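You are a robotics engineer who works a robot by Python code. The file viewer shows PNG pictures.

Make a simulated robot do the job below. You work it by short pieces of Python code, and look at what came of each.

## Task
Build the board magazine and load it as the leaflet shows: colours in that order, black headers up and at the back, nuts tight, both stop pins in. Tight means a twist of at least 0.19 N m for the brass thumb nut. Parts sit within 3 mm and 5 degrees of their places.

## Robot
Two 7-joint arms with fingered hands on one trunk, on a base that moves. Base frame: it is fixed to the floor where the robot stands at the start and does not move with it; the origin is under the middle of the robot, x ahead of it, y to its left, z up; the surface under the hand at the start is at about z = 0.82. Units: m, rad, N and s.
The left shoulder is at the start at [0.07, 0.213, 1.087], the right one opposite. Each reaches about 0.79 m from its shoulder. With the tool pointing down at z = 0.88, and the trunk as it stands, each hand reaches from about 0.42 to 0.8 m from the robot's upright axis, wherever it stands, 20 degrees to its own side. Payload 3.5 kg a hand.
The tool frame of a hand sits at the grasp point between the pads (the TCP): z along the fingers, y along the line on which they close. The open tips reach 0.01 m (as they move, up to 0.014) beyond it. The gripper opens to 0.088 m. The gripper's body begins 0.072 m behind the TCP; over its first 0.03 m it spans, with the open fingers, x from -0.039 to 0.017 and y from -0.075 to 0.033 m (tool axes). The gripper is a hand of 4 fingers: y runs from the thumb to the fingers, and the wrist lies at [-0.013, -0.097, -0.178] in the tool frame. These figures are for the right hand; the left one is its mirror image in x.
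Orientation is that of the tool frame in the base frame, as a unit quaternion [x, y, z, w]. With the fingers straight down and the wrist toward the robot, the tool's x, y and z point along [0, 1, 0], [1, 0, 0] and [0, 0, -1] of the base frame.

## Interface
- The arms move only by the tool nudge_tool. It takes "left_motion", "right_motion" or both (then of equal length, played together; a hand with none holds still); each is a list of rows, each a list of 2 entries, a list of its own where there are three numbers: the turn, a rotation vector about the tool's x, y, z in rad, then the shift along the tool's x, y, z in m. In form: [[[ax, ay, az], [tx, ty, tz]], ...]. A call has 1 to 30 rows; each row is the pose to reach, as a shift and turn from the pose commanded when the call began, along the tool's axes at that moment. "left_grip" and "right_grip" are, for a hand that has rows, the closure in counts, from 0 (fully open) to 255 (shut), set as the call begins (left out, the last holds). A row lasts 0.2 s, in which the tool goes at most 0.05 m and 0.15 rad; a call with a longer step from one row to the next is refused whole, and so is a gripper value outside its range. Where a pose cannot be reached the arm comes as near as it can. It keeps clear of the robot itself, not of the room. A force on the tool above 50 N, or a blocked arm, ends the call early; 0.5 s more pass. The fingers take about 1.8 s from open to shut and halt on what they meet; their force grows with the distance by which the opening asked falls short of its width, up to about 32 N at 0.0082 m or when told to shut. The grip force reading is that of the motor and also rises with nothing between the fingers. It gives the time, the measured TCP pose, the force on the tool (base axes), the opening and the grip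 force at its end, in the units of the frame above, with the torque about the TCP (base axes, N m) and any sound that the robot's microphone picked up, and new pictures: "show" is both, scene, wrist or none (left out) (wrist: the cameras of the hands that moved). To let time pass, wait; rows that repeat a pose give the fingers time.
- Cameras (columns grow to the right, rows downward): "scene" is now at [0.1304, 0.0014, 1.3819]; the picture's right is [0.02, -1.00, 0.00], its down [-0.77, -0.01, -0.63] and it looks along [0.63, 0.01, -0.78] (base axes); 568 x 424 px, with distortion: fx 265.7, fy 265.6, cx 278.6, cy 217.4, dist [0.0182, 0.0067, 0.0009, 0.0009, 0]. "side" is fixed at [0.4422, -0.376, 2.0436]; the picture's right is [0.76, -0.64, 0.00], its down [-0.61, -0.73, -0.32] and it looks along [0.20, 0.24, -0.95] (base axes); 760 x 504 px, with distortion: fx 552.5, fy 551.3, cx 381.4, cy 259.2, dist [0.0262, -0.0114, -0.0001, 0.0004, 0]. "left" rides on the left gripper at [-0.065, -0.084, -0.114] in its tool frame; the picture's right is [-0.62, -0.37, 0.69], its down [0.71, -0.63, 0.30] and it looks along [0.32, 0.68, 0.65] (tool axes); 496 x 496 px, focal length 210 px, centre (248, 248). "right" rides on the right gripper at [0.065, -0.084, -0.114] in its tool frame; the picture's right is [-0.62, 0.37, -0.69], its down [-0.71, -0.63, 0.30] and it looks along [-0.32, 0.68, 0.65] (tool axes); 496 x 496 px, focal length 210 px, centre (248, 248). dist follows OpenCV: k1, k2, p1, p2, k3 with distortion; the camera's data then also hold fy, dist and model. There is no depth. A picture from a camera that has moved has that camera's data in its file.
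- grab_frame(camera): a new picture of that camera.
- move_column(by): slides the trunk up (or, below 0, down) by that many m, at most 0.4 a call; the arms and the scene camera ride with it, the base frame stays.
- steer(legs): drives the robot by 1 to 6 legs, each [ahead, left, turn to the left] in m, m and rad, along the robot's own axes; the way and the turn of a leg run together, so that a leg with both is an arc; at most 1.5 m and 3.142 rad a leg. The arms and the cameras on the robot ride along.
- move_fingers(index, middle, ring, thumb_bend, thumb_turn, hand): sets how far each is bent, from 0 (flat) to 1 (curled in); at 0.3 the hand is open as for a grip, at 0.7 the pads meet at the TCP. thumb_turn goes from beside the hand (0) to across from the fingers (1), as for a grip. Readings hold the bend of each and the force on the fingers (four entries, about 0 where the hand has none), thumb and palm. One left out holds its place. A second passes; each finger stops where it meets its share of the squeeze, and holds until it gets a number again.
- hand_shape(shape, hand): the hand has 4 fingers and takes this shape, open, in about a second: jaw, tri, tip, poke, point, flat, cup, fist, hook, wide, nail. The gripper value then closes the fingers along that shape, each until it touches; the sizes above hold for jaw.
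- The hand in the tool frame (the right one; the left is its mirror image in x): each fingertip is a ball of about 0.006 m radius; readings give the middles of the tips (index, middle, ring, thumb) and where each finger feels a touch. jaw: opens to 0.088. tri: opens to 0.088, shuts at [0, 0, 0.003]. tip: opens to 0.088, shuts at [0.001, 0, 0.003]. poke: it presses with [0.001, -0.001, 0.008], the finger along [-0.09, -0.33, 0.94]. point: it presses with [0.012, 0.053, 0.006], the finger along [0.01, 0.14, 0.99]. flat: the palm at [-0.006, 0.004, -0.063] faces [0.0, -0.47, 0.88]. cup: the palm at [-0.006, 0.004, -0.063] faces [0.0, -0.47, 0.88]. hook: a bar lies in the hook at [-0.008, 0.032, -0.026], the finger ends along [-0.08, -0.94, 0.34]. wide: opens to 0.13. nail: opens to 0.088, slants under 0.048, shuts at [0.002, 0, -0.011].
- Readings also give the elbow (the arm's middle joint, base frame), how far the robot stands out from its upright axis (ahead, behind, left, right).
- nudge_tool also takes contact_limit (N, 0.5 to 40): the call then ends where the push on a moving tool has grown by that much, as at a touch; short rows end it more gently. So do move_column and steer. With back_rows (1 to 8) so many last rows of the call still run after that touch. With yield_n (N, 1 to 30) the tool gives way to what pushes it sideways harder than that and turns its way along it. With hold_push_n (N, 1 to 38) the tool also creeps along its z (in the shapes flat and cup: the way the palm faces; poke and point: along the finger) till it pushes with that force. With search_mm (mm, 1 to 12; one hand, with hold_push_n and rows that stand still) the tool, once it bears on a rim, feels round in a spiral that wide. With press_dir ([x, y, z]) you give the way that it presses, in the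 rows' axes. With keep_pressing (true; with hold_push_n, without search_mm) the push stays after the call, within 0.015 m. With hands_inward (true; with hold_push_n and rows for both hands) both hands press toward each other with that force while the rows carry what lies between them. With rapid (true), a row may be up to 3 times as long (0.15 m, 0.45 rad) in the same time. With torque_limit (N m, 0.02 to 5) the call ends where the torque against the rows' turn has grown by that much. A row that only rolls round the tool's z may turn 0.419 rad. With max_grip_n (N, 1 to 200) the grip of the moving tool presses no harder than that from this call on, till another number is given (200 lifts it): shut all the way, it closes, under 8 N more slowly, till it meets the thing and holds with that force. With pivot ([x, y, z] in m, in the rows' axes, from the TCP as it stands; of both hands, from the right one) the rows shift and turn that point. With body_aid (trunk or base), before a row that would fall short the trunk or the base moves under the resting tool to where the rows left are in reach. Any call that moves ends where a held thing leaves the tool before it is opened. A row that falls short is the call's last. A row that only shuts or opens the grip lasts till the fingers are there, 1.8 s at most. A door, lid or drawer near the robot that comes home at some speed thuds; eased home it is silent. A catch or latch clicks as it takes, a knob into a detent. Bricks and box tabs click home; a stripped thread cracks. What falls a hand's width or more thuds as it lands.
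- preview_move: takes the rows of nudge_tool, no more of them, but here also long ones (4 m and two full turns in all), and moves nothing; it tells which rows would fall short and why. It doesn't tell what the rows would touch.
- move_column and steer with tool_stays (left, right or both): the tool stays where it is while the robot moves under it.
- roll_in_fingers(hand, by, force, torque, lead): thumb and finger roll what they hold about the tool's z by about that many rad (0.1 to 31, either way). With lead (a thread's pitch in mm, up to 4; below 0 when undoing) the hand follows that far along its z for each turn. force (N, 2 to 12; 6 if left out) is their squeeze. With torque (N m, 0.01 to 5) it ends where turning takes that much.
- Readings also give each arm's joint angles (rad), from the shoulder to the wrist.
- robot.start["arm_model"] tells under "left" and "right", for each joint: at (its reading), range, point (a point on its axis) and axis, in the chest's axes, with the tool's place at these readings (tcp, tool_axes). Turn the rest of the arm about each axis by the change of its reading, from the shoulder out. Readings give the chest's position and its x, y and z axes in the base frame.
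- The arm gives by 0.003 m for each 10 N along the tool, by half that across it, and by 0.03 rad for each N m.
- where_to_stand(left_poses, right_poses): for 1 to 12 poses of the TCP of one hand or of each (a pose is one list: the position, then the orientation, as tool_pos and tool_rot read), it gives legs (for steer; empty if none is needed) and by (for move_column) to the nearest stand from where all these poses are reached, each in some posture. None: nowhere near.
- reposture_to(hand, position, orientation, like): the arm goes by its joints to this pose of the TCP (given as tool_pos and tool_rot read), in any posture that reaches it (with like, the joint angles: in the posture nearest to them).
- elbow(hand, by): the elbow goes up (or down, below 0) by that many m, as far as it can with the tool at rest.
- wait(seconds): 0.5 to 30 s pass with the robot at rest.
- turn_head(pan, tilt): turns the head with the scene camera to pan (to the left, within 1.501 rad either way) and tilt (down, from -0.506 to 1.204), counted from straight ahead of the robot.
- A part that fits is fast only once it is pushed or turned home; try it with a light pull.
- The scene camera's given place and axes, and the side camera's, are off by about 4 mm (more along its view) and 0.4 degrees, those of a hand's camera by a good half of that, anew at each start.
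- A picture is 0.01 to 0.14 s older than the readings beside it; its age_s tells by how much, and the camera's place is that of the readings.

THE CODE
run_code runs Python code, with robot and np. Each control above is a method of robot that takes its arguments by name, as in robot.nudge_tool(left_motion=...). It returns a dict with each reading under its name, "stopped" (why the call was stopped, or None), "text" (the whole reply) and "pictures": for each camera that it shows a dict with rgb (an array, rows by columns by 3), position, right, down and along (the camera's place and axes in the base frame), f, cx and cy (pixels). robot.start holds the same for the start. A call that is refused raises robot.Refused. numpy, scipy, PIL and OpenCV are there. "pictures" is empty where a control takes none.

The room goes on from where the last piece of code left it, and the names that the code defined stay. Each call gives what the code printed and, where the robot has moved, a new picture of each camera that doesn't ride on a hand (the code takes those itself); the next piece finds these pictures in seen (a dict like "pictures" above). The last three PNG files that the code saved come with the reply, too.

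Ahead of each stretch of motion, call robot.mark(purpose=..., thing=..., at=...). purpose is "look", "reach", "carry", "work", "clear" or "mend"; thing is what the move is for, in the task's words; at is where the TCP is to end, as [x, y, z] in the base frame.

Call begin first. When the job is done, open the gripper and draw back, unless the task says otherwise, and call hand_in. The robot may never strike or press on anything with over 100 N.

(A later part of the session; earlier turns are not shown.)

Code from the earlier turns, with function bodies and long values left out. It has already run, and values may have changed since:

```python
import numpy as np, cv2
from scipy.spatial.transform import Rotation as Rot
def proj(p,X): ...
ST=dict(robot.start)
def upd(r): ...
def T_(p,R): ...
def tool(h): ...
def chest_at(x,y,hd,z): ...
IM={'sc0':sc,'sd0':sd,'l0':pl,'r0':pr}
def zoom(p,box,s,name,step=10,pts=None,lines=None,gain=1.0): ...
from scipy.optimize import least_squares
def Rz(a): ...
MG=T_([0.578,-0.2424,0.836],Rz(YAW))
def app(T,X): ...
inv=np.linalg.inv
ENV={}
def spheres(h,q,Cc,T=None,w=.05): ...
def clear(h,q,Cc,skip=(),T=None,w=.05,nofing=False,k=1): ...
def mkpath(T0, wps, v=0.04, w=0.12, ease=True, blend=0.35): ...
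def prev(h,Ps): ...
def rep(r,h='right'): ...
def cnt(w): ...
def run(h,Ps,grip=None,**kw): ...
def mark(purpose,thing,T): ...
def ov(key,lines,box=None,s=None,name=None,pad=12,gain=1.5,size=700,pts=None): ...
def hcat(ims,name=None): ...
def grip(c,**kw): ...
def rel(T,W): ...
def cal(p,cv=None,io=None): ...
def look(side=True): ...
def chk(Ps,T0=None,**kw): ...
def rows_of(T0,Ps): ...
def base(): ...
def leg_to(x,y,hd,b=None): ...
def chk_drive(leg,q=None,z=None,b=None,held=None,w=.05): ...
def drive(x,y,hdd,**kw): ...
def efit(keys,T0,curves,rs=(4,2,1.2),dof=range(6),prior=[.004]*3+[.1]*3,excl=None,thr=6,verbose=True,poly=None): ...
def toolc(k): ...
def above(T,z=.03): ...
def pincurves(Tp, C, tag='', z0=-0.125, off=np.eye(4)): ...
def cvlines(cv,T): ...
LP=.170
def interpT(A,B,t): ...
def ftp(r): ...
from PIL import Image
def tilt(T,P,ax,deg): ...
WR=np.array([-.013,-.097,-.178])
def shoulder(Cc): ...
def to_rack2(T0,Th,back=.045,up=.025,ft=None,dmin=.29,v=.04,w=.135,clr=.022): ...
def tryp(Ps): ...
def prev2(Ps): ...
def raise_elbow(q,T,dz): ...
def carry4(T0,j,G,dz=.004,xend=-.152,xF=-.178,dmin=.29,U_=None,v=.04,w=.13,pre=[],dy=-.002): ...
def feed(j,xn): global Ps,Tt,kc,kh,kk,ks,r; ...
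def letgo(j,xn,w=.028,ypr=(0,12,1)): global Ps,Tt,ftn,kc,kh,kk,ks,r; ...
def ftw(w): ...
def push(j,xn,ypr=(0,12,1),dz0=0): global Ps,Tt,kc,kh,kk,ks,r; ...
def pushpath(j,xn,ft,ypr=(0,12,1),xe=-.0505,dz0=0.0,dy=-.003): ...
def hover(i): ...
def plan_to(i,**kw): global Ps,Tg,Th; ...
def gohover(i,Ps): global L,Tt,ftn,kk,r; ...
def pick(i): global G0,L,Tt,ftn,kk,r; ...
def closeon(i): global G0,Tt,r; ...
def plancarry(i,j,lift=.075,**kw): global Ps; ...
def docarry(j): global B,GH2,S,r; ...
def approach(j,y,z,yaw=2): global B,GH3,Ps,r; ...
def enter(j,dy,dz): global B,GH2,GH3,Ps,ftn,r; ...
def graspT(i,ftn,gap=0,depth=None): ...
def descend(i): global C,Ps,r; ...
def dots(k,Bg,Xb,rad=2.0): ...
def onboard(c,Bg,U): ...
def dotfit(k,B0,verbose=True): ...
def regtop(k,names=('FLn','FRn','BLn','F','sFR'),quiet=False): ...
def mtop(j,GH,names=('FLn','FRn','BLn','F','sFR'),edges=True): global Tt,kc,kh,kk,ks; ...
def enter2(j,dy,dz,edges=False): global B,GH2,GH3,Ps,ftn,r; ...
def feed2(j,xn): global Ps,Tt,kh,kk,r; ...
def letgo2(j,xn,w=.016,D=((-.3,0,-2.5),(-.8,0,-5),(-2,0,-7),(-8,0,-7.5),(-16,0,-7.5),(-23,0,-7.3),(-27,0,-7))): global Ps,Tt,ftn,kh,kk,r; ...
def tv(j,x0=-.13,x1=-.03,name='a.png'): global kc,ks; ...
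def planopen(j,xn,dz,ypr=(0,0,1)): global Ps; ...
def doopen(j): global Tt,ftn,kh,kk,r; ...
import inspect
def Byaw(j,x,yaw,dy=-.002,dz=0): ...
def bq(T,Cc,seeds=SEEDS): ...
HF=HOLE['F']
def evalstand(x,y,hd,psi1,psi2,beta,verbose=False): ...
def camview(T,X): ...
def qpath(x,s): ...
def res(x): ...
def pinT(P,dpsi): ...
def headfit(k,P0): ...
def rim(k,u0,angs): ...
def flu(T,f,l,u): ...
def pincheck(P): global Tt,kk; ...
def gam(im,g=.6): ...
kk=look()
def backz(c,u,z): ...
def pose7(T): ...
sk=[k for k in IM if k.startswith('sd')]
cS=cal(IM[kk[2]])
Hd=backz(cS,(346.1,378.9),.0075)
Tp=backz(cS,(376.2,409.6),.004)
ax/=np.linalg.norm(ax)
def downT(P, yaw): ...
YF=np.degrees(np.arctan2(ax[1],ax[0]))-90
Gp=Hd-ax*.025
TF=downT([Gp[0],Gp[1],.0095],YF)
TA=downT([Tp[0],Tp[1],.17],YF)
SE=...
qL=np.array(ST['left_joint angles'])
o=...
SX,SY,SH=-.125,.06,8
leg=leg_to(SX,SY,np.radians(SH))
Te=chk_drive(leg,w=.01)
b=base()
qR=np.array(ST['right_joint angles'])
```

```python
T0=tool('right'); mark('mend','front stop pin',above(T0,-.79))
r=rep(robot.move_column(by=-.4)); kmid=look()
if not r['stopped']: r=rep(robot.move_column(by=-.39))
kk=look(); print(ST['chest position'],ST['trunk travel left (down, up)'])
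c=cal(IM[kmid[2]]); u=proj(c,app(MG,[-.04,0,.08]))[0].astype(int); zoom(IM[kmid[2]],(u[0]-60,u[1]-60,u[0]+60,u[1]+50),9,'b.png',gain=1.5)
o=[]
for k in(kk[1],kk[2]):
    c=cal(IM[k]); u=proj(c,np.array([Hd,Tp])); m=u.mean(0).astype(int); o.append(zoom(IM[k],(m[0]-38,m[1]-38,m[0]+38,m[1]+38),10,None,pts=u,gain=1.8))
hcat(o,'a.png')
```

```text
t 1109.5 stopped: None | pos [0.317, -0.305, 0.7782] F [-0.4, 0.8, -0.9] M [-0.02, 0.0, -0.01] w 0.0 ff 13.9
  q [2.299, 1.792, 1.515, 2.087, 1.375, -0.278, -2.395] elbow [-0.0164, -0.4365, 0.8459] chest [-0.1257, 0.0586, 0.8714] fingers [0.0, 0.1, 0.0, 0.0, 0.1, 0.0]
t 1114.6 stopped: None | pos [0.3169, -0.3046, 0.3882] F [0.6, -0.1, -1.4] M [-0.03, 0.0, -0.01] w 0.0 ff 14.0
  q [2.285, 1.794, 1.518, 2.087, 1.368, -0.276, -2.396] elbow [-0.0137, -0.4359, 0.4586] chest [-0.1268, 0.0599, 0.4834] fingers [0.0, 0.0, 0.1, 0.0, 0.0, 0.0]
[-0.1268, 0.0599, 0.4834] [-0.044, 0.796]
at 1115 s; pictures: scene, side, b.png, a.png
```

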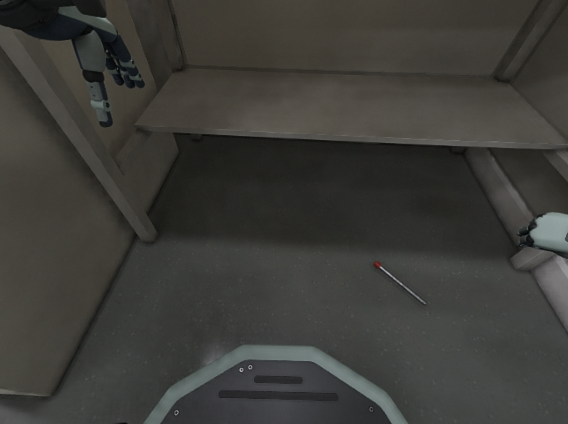

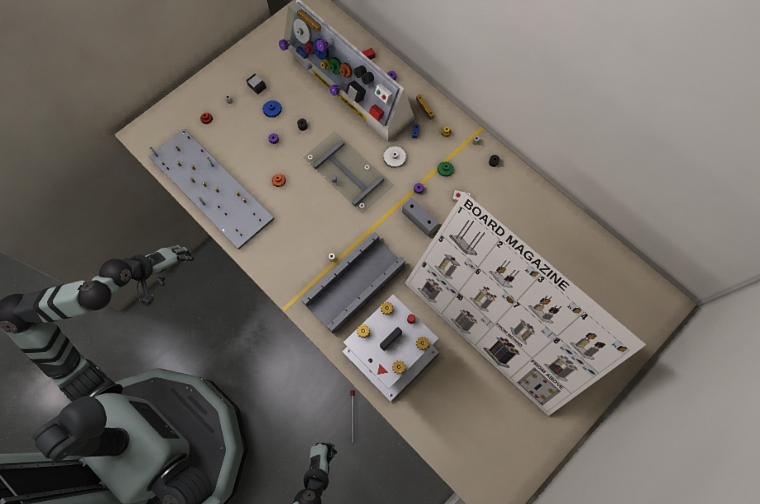

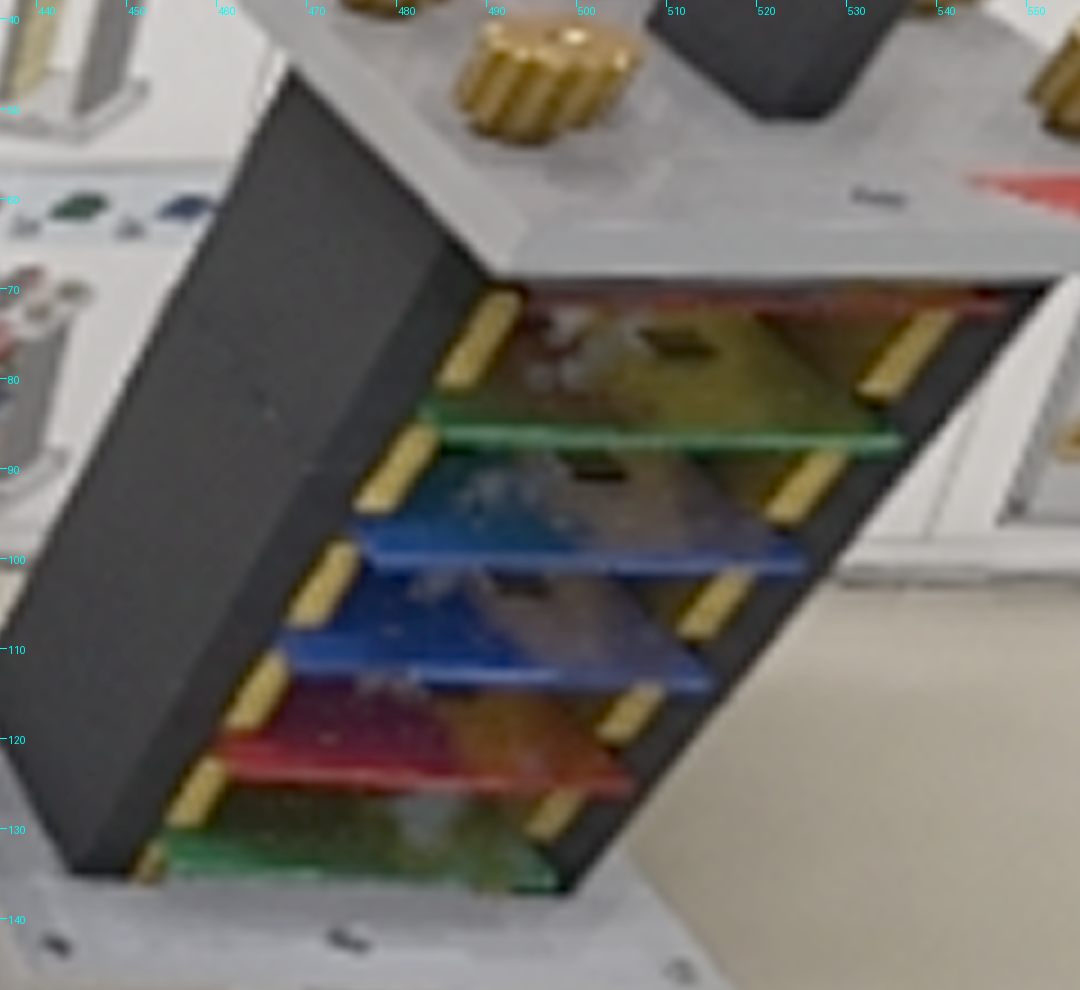

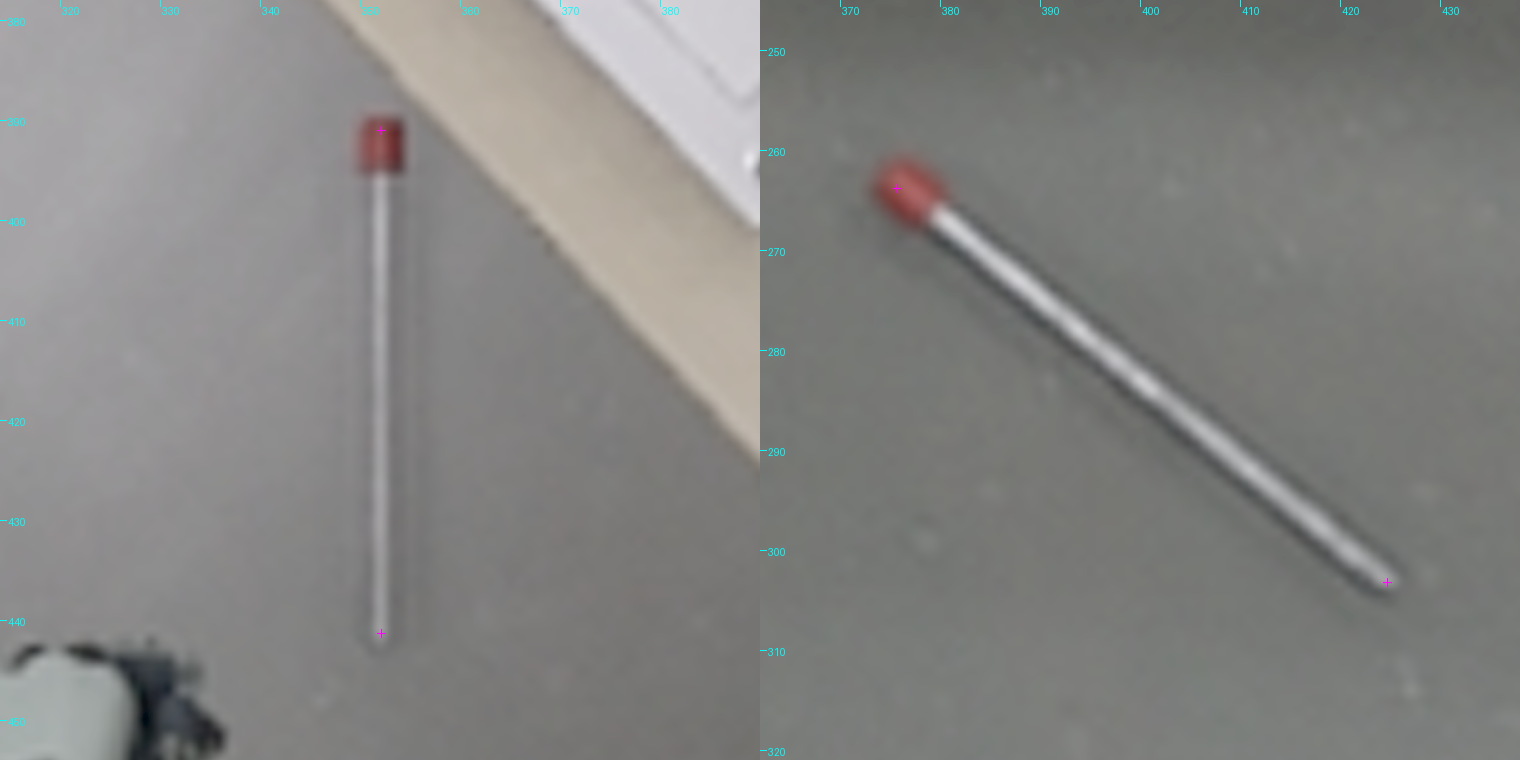

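```python
Image.fromarray(gam(IM[kmid[2]]['rgb'])).resize((1136,848),Image.LANCZOS).save('a.png')
c=cal(IM[kk[2]]); cm=cal(IM[kmid[2]])
for z in(.1,.15,.2,.25,.3,.4):
    P=[backz(c,u,z) for u in((137,127),(400,141))]; print(z,np.round(P,3).tolist(),(proj(cm,np.array(P))*2).round(0).tolist())
cd=cal(IM[kk[1]])
print(backz(c,(376.7,264.3),.0075),backz(cd,(352.1,392.4),.0075),backz(c,(425.3,303.5),.004),backz(cd,(352.0,442.3),.004))
```

```text
0.1 [[0.956, 0.862, 0.1], [1.033, -0.289, 0.1]] [[331.0, 378.0], [748.0, 405.0]]
0.15 [[0.885, 0.804, 0.15], [0.956, -0.262, 0.15]] [[335.0, 386.0], [745.0, 413.0]]
0.2 [[0.814, 0.746, 0.2], [0.88, -0.235, 0.2]] [[339.0, 395.0], [741.0, 421.0]]
0.25 [[0.743, 0.688, 0.25], [0.803, -0.208, 0.25]] [[343.0, 405.0], [737.0, 431.0]]
0.3 [[0.672, 0.63, 0.3], [0.726, -0.181, 0.3]] [[349.0, 416.0], [732.0, 443.0]]
0.4 [[0.53, 0.513, 0.4], [0.573, -0.127, 0.4]] [[362.0, 446.0], [720.0, 472.0]]
[ 0.4686 -0.1766  0.0075] [ 0.467  -0.1773  0.0075] [ 0.3604 -0.3077  0.004 ] [ 0.3587 -0.3083  0.004 ]
at 1115 s; pictures: a.png
```

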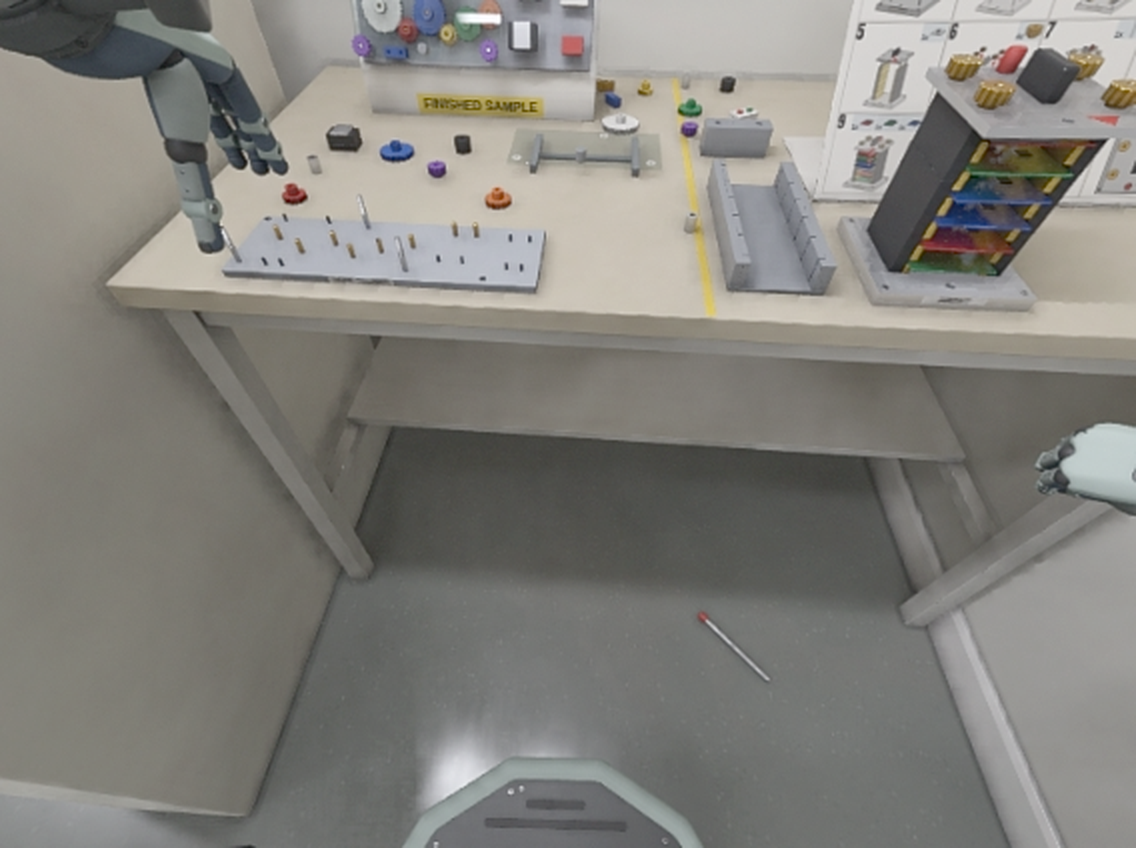

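```python
Hd=np.array([.468,-.177,.0075]); Tp=np.array([.3596,-.308,.004]); ax=Hd-Tp; ax[2]=0; print(np.linalg.norm(ax)); ax/=np.linalg.norm(ax)
YF=np.degrees(np.arctan2(ax[1],ax[0]))-90; GG=.0245; Gp=Hd-ax*GG
TF=downT([Gp[0],Gp[1],.0095],YF); Hv=above(TF,.04)
ENV['floor']=(inv(T_([0,0,-.05],np.eye(3))),np.array([2,2,.05])); ENV['shelf']=(inv(T_([.93,0,.3],Rz(.074)[:3,:3])),np.array([.22,.65,.02])); ENV['legR']=(inv(T_([.53,-.59,.4],np.eye(3))),np.array([.04,.04,.4]))
T0=tool('right'); Ps=mkpath(T0,[interpT(T0,above(TF,.10),.999),Hv],v=.04,w=.135); print(len(Ps))
chk(Ps,w=.03); pv=robot.preview_move(right_motion=rows_of(T0,Ps+[TF]))['text'].split('\nright fingertips')[0]; print(pv)
if pv.startswith('every'):
    mark('mend','front stop pin',Ps[-1])
    r=upd(robot.hand_shape(shape='tri',hand='right'))
    r=run('right',Ps,grip=cnt(.024)); ftp(r)
    kk=look(); Image.fromarray(gam(IM[kk[0]]['rgb'])).resize((992,992),Image.LANCZOS).save('b.png')
```

```text
0.17003399660067986
17
51 rows; ik err 0.0002; margin 0.12; q [ 1.41  0.64  1.06  1.35  0.95  0.65 -0.  ] elbow [ 0.233 -0.265  0.429] 
   [(0.041, 'floor', 'finger', 50), (0.195, 'chest', 'upper', 50), (0.213, 'wallR', 'upper', 0), (0.259, 'head', 'upper', 41), (0.265, 'shelf', 'hand', 41), (0.282, 'legR', 'finger', 0)]
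every row is in reach
t 1120.2 stopped: None | pos [0.4559, -0.1981, 0.0494] F [-0.3, 0.0, -0.4] M [-0.01, 0.01, 0.03] w 0.0243 ff 0.0
  q [1.428, 0.651, 1.042, 1.37, 0.944, 0.646, 0.0] elbow [0.2357, -0.2678, 0.4345] chest [-0.1256, 0.0599, 0.4809] fingers [0.0, 0.0, 0.0, 0.0, 0.0, 0.0]
  extra {"right joints allow a turn about the tool's z of": [0.698, -2.443]}
  err mm [ 3.5192 -2.2244 -0.1   ] deg [ 0.0488 -0.1037  0.4303]
t 1120.2 bend [0.59, 0.59, 0.95, 0.59, 1.0] tips [[0.0067, 0.0184, 0.003], [-0.007, 0.0184, 0.003], [-0.0001, -0.0191, 0.0026]] ff [0.0, 0.0, 0.0] w 0.0243 0.0 F [-0.3, 0.0, -0.4]
at 1120 s; pictures: scene, side, b.png
```

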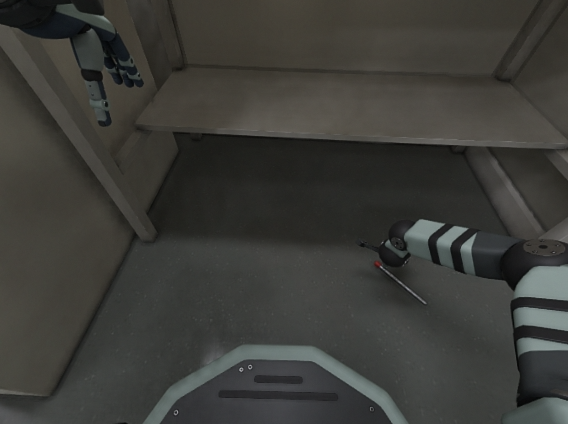

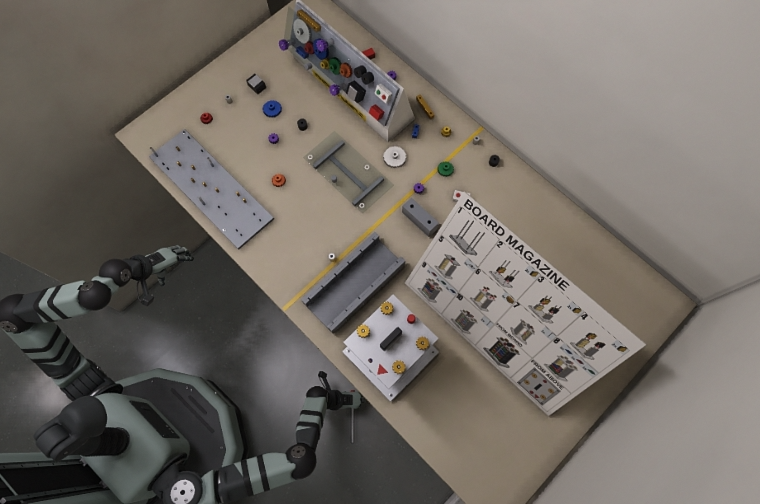

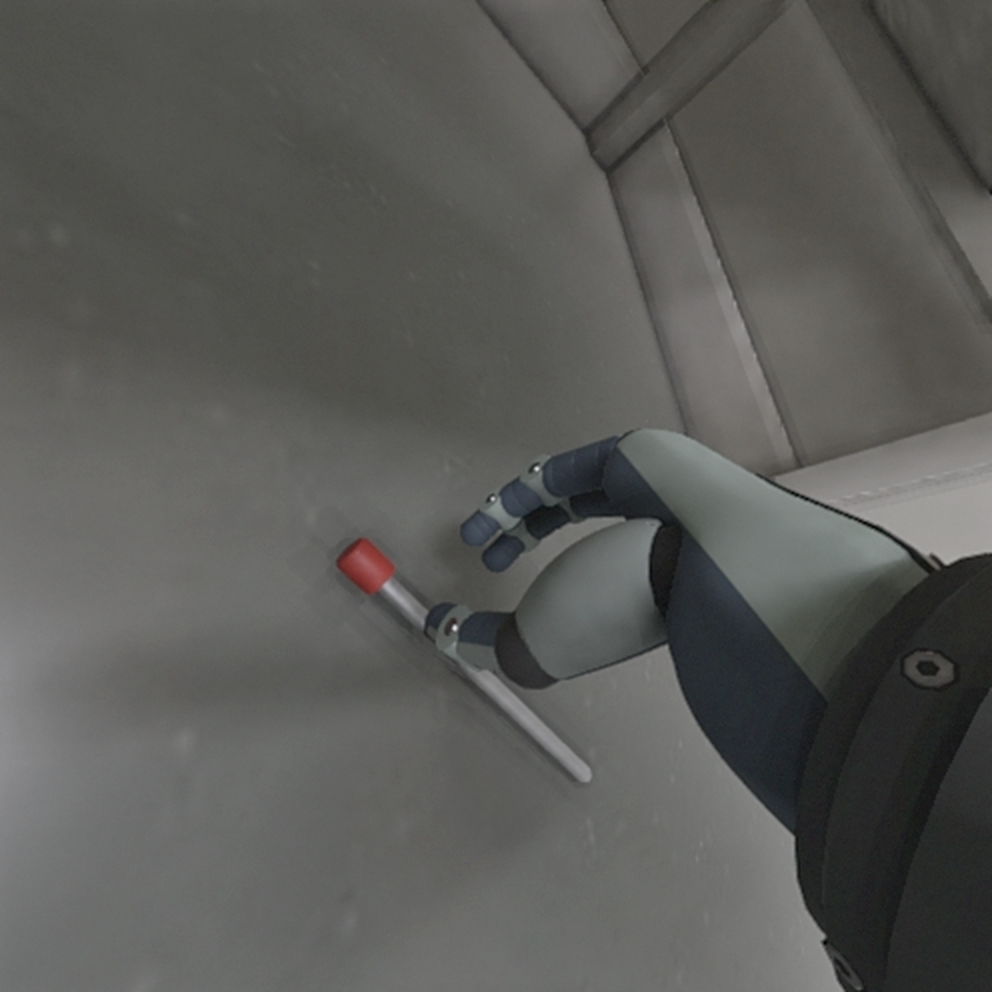

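```python
k=kk[0]; c=cal(IM[k])
def pinF(Hd,Tp):
    z=(Hd-Tp)/np.linalg.norm(Hd-Tp); x=np.cross([0,0,1.],z); x=x/np.linalg.norm(x) if np.linalg.norm(x)>.05 else np.array([1.,0,0])-z*z[0]; x/=np.linalg.norm(x); return T_(Hd,np.stack([x,np.cross(z,x),z],1))
h1=backz(c,(182.8,283.2),.0076); t1=backz(c,(294.3,389.0),.004); print(h1,t1,np.linalg.norm(h1-t1))
F0=pinF(h1,t1); cv=pincurves(F0,c['position'],'p',z0=-.163,off=F0)
PL=np.array([[210,303],[232,300],[262,280],[495,240],[495,495],[400,420],[265,348],[238,340],[210,320]],np.float32)
Fg=efit([k],F0,cv,rs=(4,2.5,1.2),prior=[.003,.0007,.003,.003,.02,1e-4],poly=PL); rel(Fg,F0)
Tc=toolc(k); E=inv(Tc)@Fg; print('head in tool',(E[:3,3]*1000).round(1),'axis',E[:3,2].round(3),'tip',(app(E,[0,0,-LP])*1000).round(1))
ov(k,cvlines(cv,Fg),name='a.png',size=750,pad=20,pts=app(Fg,[[0,0,-LP]]))
```

```text
[ 0.4662 -0.1777  0.0076] [ 0.3571 -0.3087  0.004 ] 0.17055838573831641
r282 {'ph+1': (6, 0.22, 0.22), 'ph-1': (6, -0.15, 0.15), 'ps+1': (11, 0.1, 0.15), 'ps-1': (9, -0.14, 0.14), 'pb': (6, 0.19, 0.19), 'pt': (6, 0.09, 0.09)}
sd [0.6  1.16 0.33 3.13 2.08 0.1 ]
pos mm [1.46 3.36 2.15] rot deg [ 0.03 -0.07 -0.  ]
head in tool [24.  -4.7 38.8] axis [ 1.     0.008 -0.019] tip [-145.9   -6.1   42. ]
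r282 box (147, 248, 311, 407) s 4
at 1120 s; pictures: a.png
```

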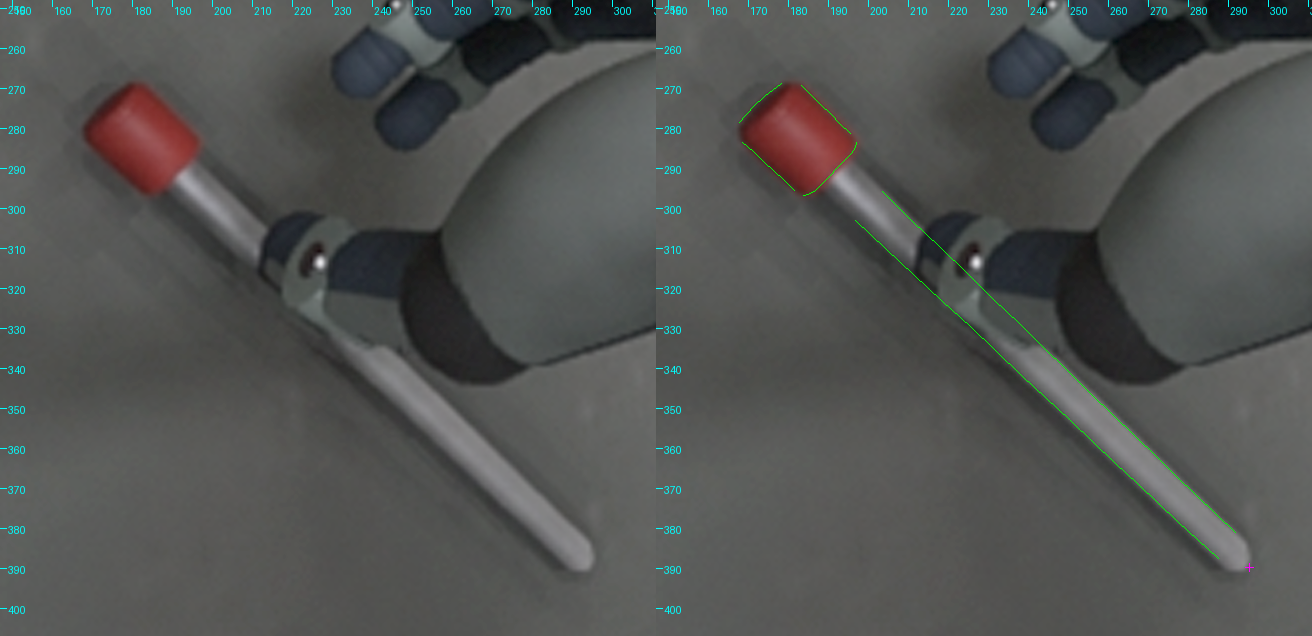

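```python
print((app(inv(Tc),np.array([h1,t1]))*1000).round(1))
ax=h1-t1; ax[2]=0; ax/=np.linalg.norm(ax); YF=np.degrees(np.arctan2(ax[1],ax[0]))-90; Gp=h1-ax*GG
TF=downT([Gp[0],Gp[1],.009],YF)@T_([0,.0003,0],np.eye(3)); C=tool('right')@inv(Tc)
W=[above(TF,z/1000) for z in(34,26,18,11,6,3.5,2,.8,-.4,-1.6,-2.8,-4)]
W[0]=interpT(above(Tc,-.006),W[0],.5)
Ps=[C@T for T in W]; prev('right',Ps)
mark('mend','front stop pin',C@TF); r=run('right',Ps,contact_limit=2); ftp(r); print(r.get('right_touch'))
kk=look(); k=kk[0]; c=cal(IM[k]); ft=app(toolc(k),np.array(r['right_fingertips'])[[0,1,3]])
zoom(IM[k],(180,235,350,420),5,'a.png',pts=proj(c,np.vstack([ft,h1,t1])),gain=1.7)
```

```text
[[  21.9   -3.3   42.2]
 [-148.6   -4.4   45.5]]
every row is in reach
t 1123.2 stopped: stopped in row 11 (right hand): the force on the tool changed by as much as was asked; the commanded pose now lies on the row's line, as far along as the tool got | pos [0.451, -0.1936, 0.0108] F [0.1, -0.5, 0.7] M [-0.02, 0.01, -0.02] w 0.0247 ff 0.0
  q [1.339, 0.59, 1.007, 1.264, 0.846, 0.641, -0.01] elbow [0.2362, -0.2513, 0.4068] chest [-0.1256, 0.0599, 0.4809] fingers [0.0, 0.2, 0.1, 0.0, 0.0, 0.0]
  extra {"right joints allow a turn about the tool's z of": [0.698, -2.094], 'stopped in row 11 (right hand)': "the force on the tool changed by as much as was asked; the commanded pose now lies on the row's line, as far along as the tool got"}
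  err mm [-0.9139  4.4499  6.1462] deg [ 0.0667 -0.0779 -0.2846]
t 1123.2 bend [0.59, 0.59, 0.95, 0.59, 1.0] tips [[0.0067, 0.0184, 0.003], [-0.0078, 0.018, 0.0027], [-0.0001, -0.0191, 0.0026]] ff [0.0, 0.2, 0.0] w 0.0247 0.0 F [0.1, -0.5, 0.7]
None
at 1123 s; pictures: scene, side, a.png
```

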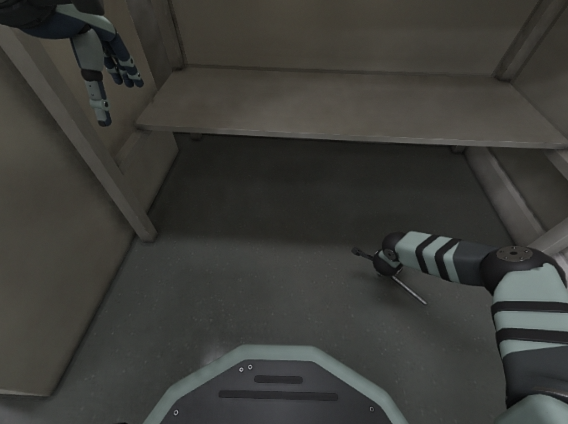

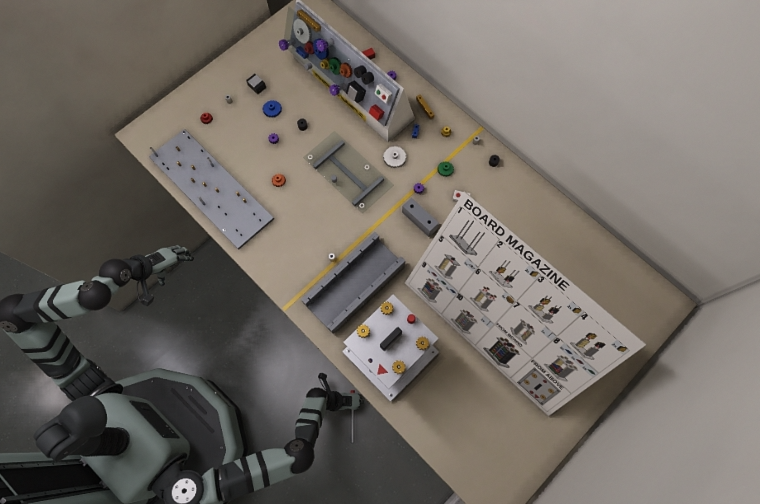

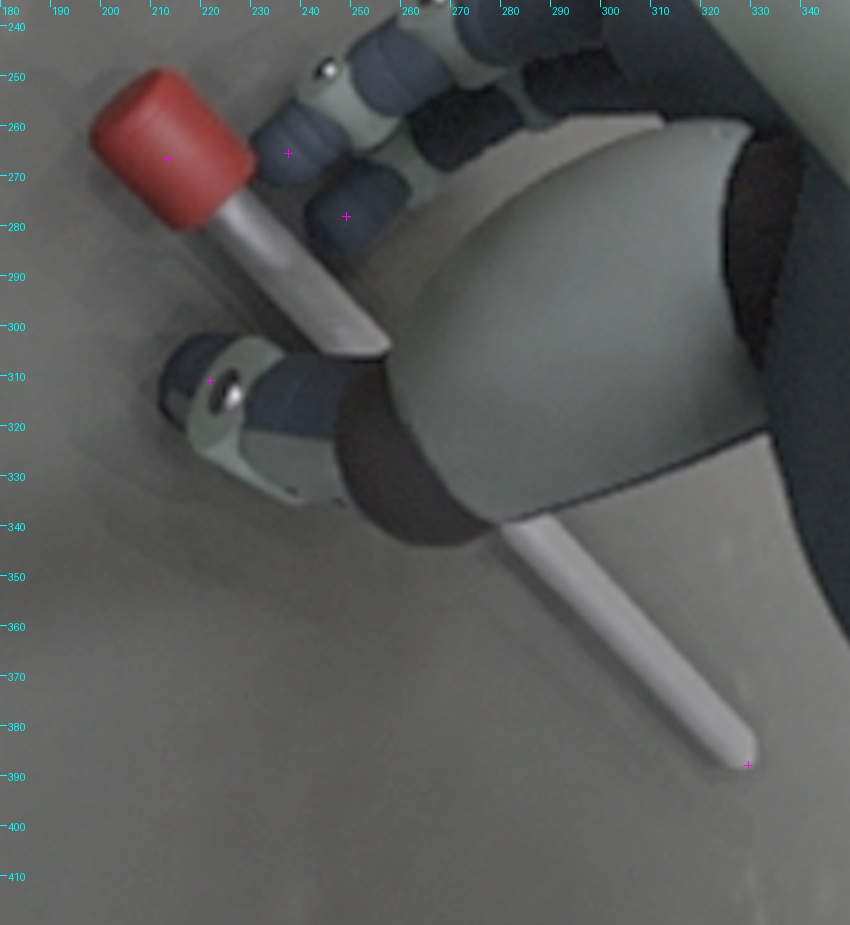

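```python
Tc=toolc(k); zt=Tc[2,3]-.0095
h2=backz(c,(214.5,264.7),.0076+zt); t2=backz(c,(330,388),.004+zt); print((app(inv(Tc),np.array([h2,t2]))*1000).round(1),np.linalg.norm(h2-t2))
r=grip(255,max_grip_n=5); ftp(r); print(r.get('right_touch'))
kk=look(); k=kk[0]; c=cal(IM[k]); ft=app(toolc(k),np.array(r['right_fingertips'])[[0,1,3]])
zoom(IM[k],(180,235,350,420),5,'a.png',pts=proj(c,np.vstack([ft,h2,t2])),gain=1.7)
```

```text
[[  23.3    2.4    1.9]
 [-148.1    1.2    5.2]] 0.17139173349747186
t 1124.7 stopped: None | pos [0.4499, -0.1946, 0.0105] F [-1.0, 0.2, 2.2] M [0.05, 0.04, 0.01] w 0.0035 ff 5.2
  q [1.34, 0.592, 1.005, 1.269, 0.846, 0.641, -0.009] elbow [0.2363, -0.2506, 0.4076] chest [-0.1257, 0.06, 0.481] fingers [1.5, 2.8, 0.0, 0.0, 6.0, 0.0]
  extra {'left_mean force': [0.03, 0.01, -0.12], 'right_mean force': [-0.11, 0.0, 0.92], 'right_touch': [[0.0076, 0.0014, 0.0022], [-0.0073, 0.002, 0.003], None, [0.0012, -0.0074, 0.0056]], "right joints allow a turn about the tool's z of": [0.698, -2.094]}
t 1124.7 bend [0.7, 0.7, 0.96, 0.67, 1.0] tips [[0.0067, 0.0071, 0.0028], [-0.0069, 0.0062, 0.0027], [-0.0001, -0.011, 0.0027]] ff [1.5, 2.8, 6.0] w 0.0035 5.2 F [-1.0, 0.2, 2.2]
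[[0.0076, 0.0014, 0.0022], [-0.0073, 0.002, 0.003], None, [0.0012, -0.0074, 0.0056]]
at 1125 s; pictures: scene, side, a.png
```

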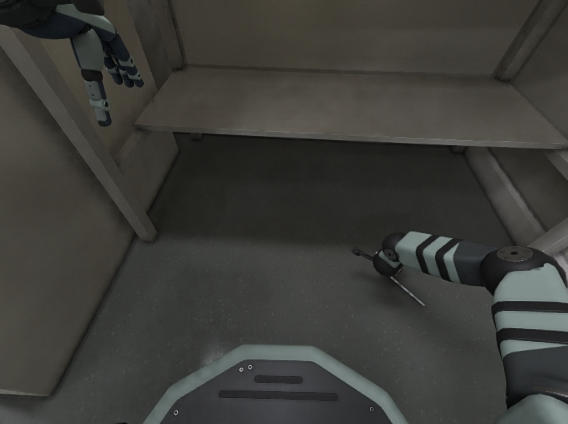

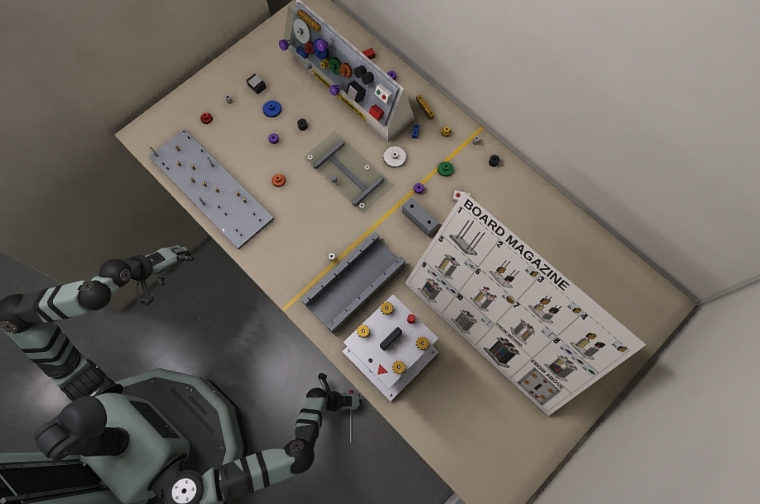

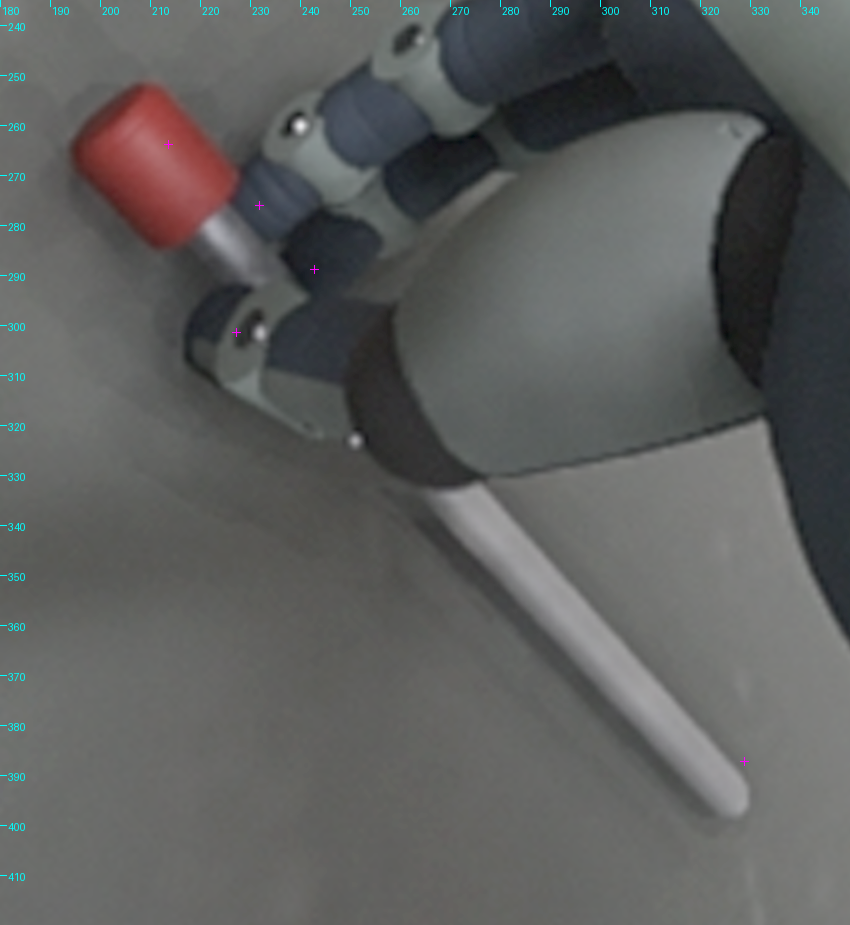

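```python
TL=tool('right'); RA=.147
def arcT(deg): a=np.radians(deg); return TL@T_([-RA*(1-np.cos(a)),0,-RA*np.sin(a)],np.eye(3))
Ps=[arcT(d) for d in(1,3,6,9.5,13,16.5,20,23,25)]
mark('mend','front stop pin',Ps[-1]); r=run('right',Ps); ftp(r); print(r.get('right_touch'))
def pinview(name='a.png'):
    global kk
    kk=look(); c=cal(IM[kk[2]]); u=proj(c,tool('right')[:3,3])[0].astype(int)
    hcat([zoom(IM[kk[0]],(60,200,360,460),3,None,gain=1.7),zoom(IM[kk[2]],(u[0]-50,u[1]-40,u[0]+60,u[1]+80),6,None,gain=1.8)],name)
pinview()
```

```text
t 1126.9 stopped: None | pos [0.4433, -0.2066, 0.0717] F [-0.2, 0.2, 0.2] M [0.0, -0.01, 0.01] w 0.0026 ff 5.0
  q [1.496, 0.712, 1.025, 1.492, 1.007, 0.66, 0.063] elbow [0.2317, -0.2797, 0.4483] chest [-0.1256, 0.0599, 0.4809] fingers [2.7, 2.6, 0.0, 0.0, 5.2, 0.1]
  extra {'right_touch': [[0.0077, 0.0023, 0.0029], [-0.0073, 0.0019, 0.0038], None, [0.0, -0.0066, 0.0028]], "right joints allow a turn about the tool's z of": [1.047, -2.618]}
  err mm [ 2.3362 -1.3724 -0.8998] deg [ 0.0486 -0.1038 -0.    ]
t 1126.9 bend [0.69, 0.69, 1.0, 0.67, 1.0] tips [[0.008, 0.0067, 0.0039], [-0.008, 0.0072, 0.0045], [0.0001, -0.011, 0.0017]] ff [2.7, 2.6, 5.2] w 0.0026 5.0 F [-0.2, 0.2, 0.2]
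[[0.0077, 0.0023, 0.0029], [-0.0073, 0.0019, 0.0038], None, [0.0, -0.0066, 0.0028]]
at 1127 s; pictures: scene, side, a.png
```

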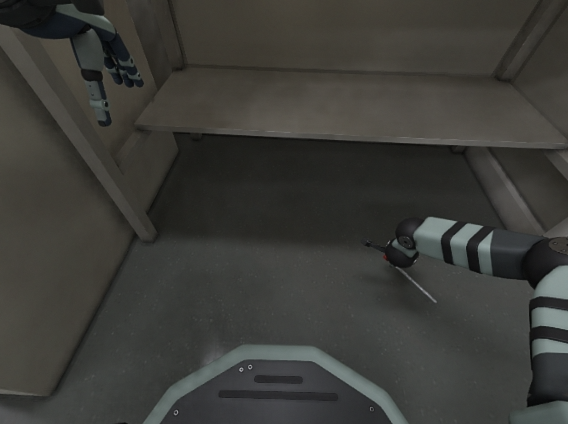

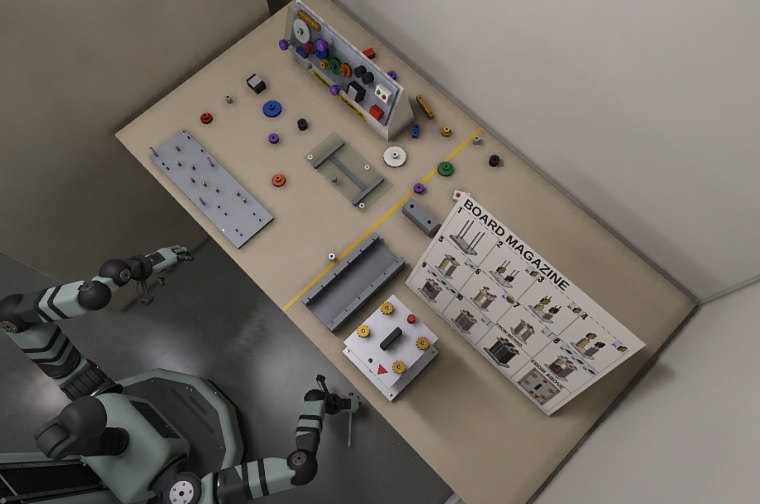

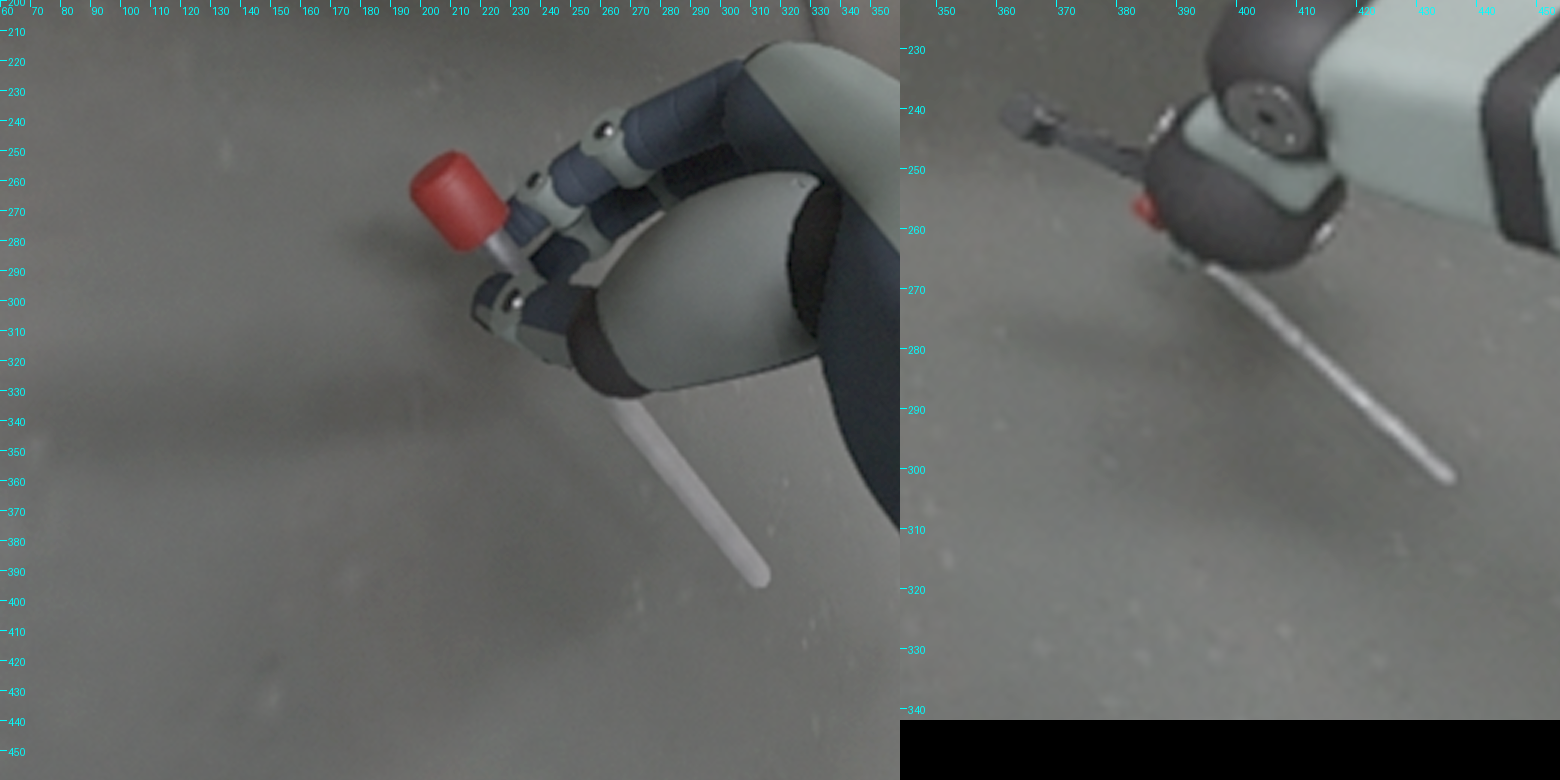

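```python
def pinang(k,utip,uhead):
    c=cal(IM[k]); Tc=toolc(k)
    def X(p):
        d=np.array([-np.cos(p[0])*np.cos(p[1]),np.sin(p[1]),np.sin(p[0])*np.cos(p[1])]); g=np.array([0,-.002,.0025]); return app(Tc,np.array([g+d*(LP-p[2]),g-d*p[2]]))
    s=least_squares(lambda p:(proj(c,X(p))-np.array([utip,uhead])).ravel(),[.3,0,.024],x_scale=[1,1,.02]); print('swivel deg',np.degrees(s.x[:2]).round(1),'grip from head centre mm',round(s.x[2]*1000,1),'res',s.fun.round(1),'tip',X(s.x)[0]); return s.x
pinang(kk[0],(314.5,394.5),(212.5,266.5))
r=rep(robot.nudge_tool(right_motion=[[[0,0,0],[0,0,0]]]*4,max_grip_n=2.5)); ftp(r); print(r.get('right_touch')); pinview()
```

```text
swivel deg [ 6.2 -2.3] grip from head centre mm 24.6 res [ 0.1 -0.1  0.4 -0.3] tip [ 0.3449 -0.3098  0.0535]
t 1128.2 stopped: None | pos [0.4433, -0.2066, 0.0714] F [0.2, -0.5, -0.6] M [0.0, -0.01, 0.02] w 0.0019 ff 3.1
  q [1.494, 0.71, 1.025, 1.491, 1.007, 0.66, 0.063] elbow [0.2317, -0.2797, 0.4483] chest [-0.1256, 0.0599, 0.4809] fingers [1.6, 1.8, 0.0, 0.0, 3.5, 0.0]
  extra {'left_mean force': [0.08, -0.12, -0.1], 'right_mean force': [-0.17, 0.11, -0.22], 'right_touch': [[0.0069, 0.0019, 0.003], [-0.0076, 0.0023, 0.0046], None, [0.0002, -0.0062, 0.0026]], "right joints allow a turn about the tool's z of": [1.047, -2.618]}
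t 1128.2 bend [0.69, 0.68, 0.99, 0.68, 1.0] tips [[0.0067, 0.0068, 0.0036], [-0.0074, 0.0056, 0.0055], [0.0005, -0.0112, 0.0029]] ff [1.6, 1.8, 3.5] w 0.0019 3.1 F [0.2, -0.5, -0.6]
[[0.0069, 0.0019, 0.003], [-0.0076, 0.0023, 0.0046], None, [0.0002, -0.0062, 0.0026]]
at 1128 s; pictures: scene, side, a.png
```

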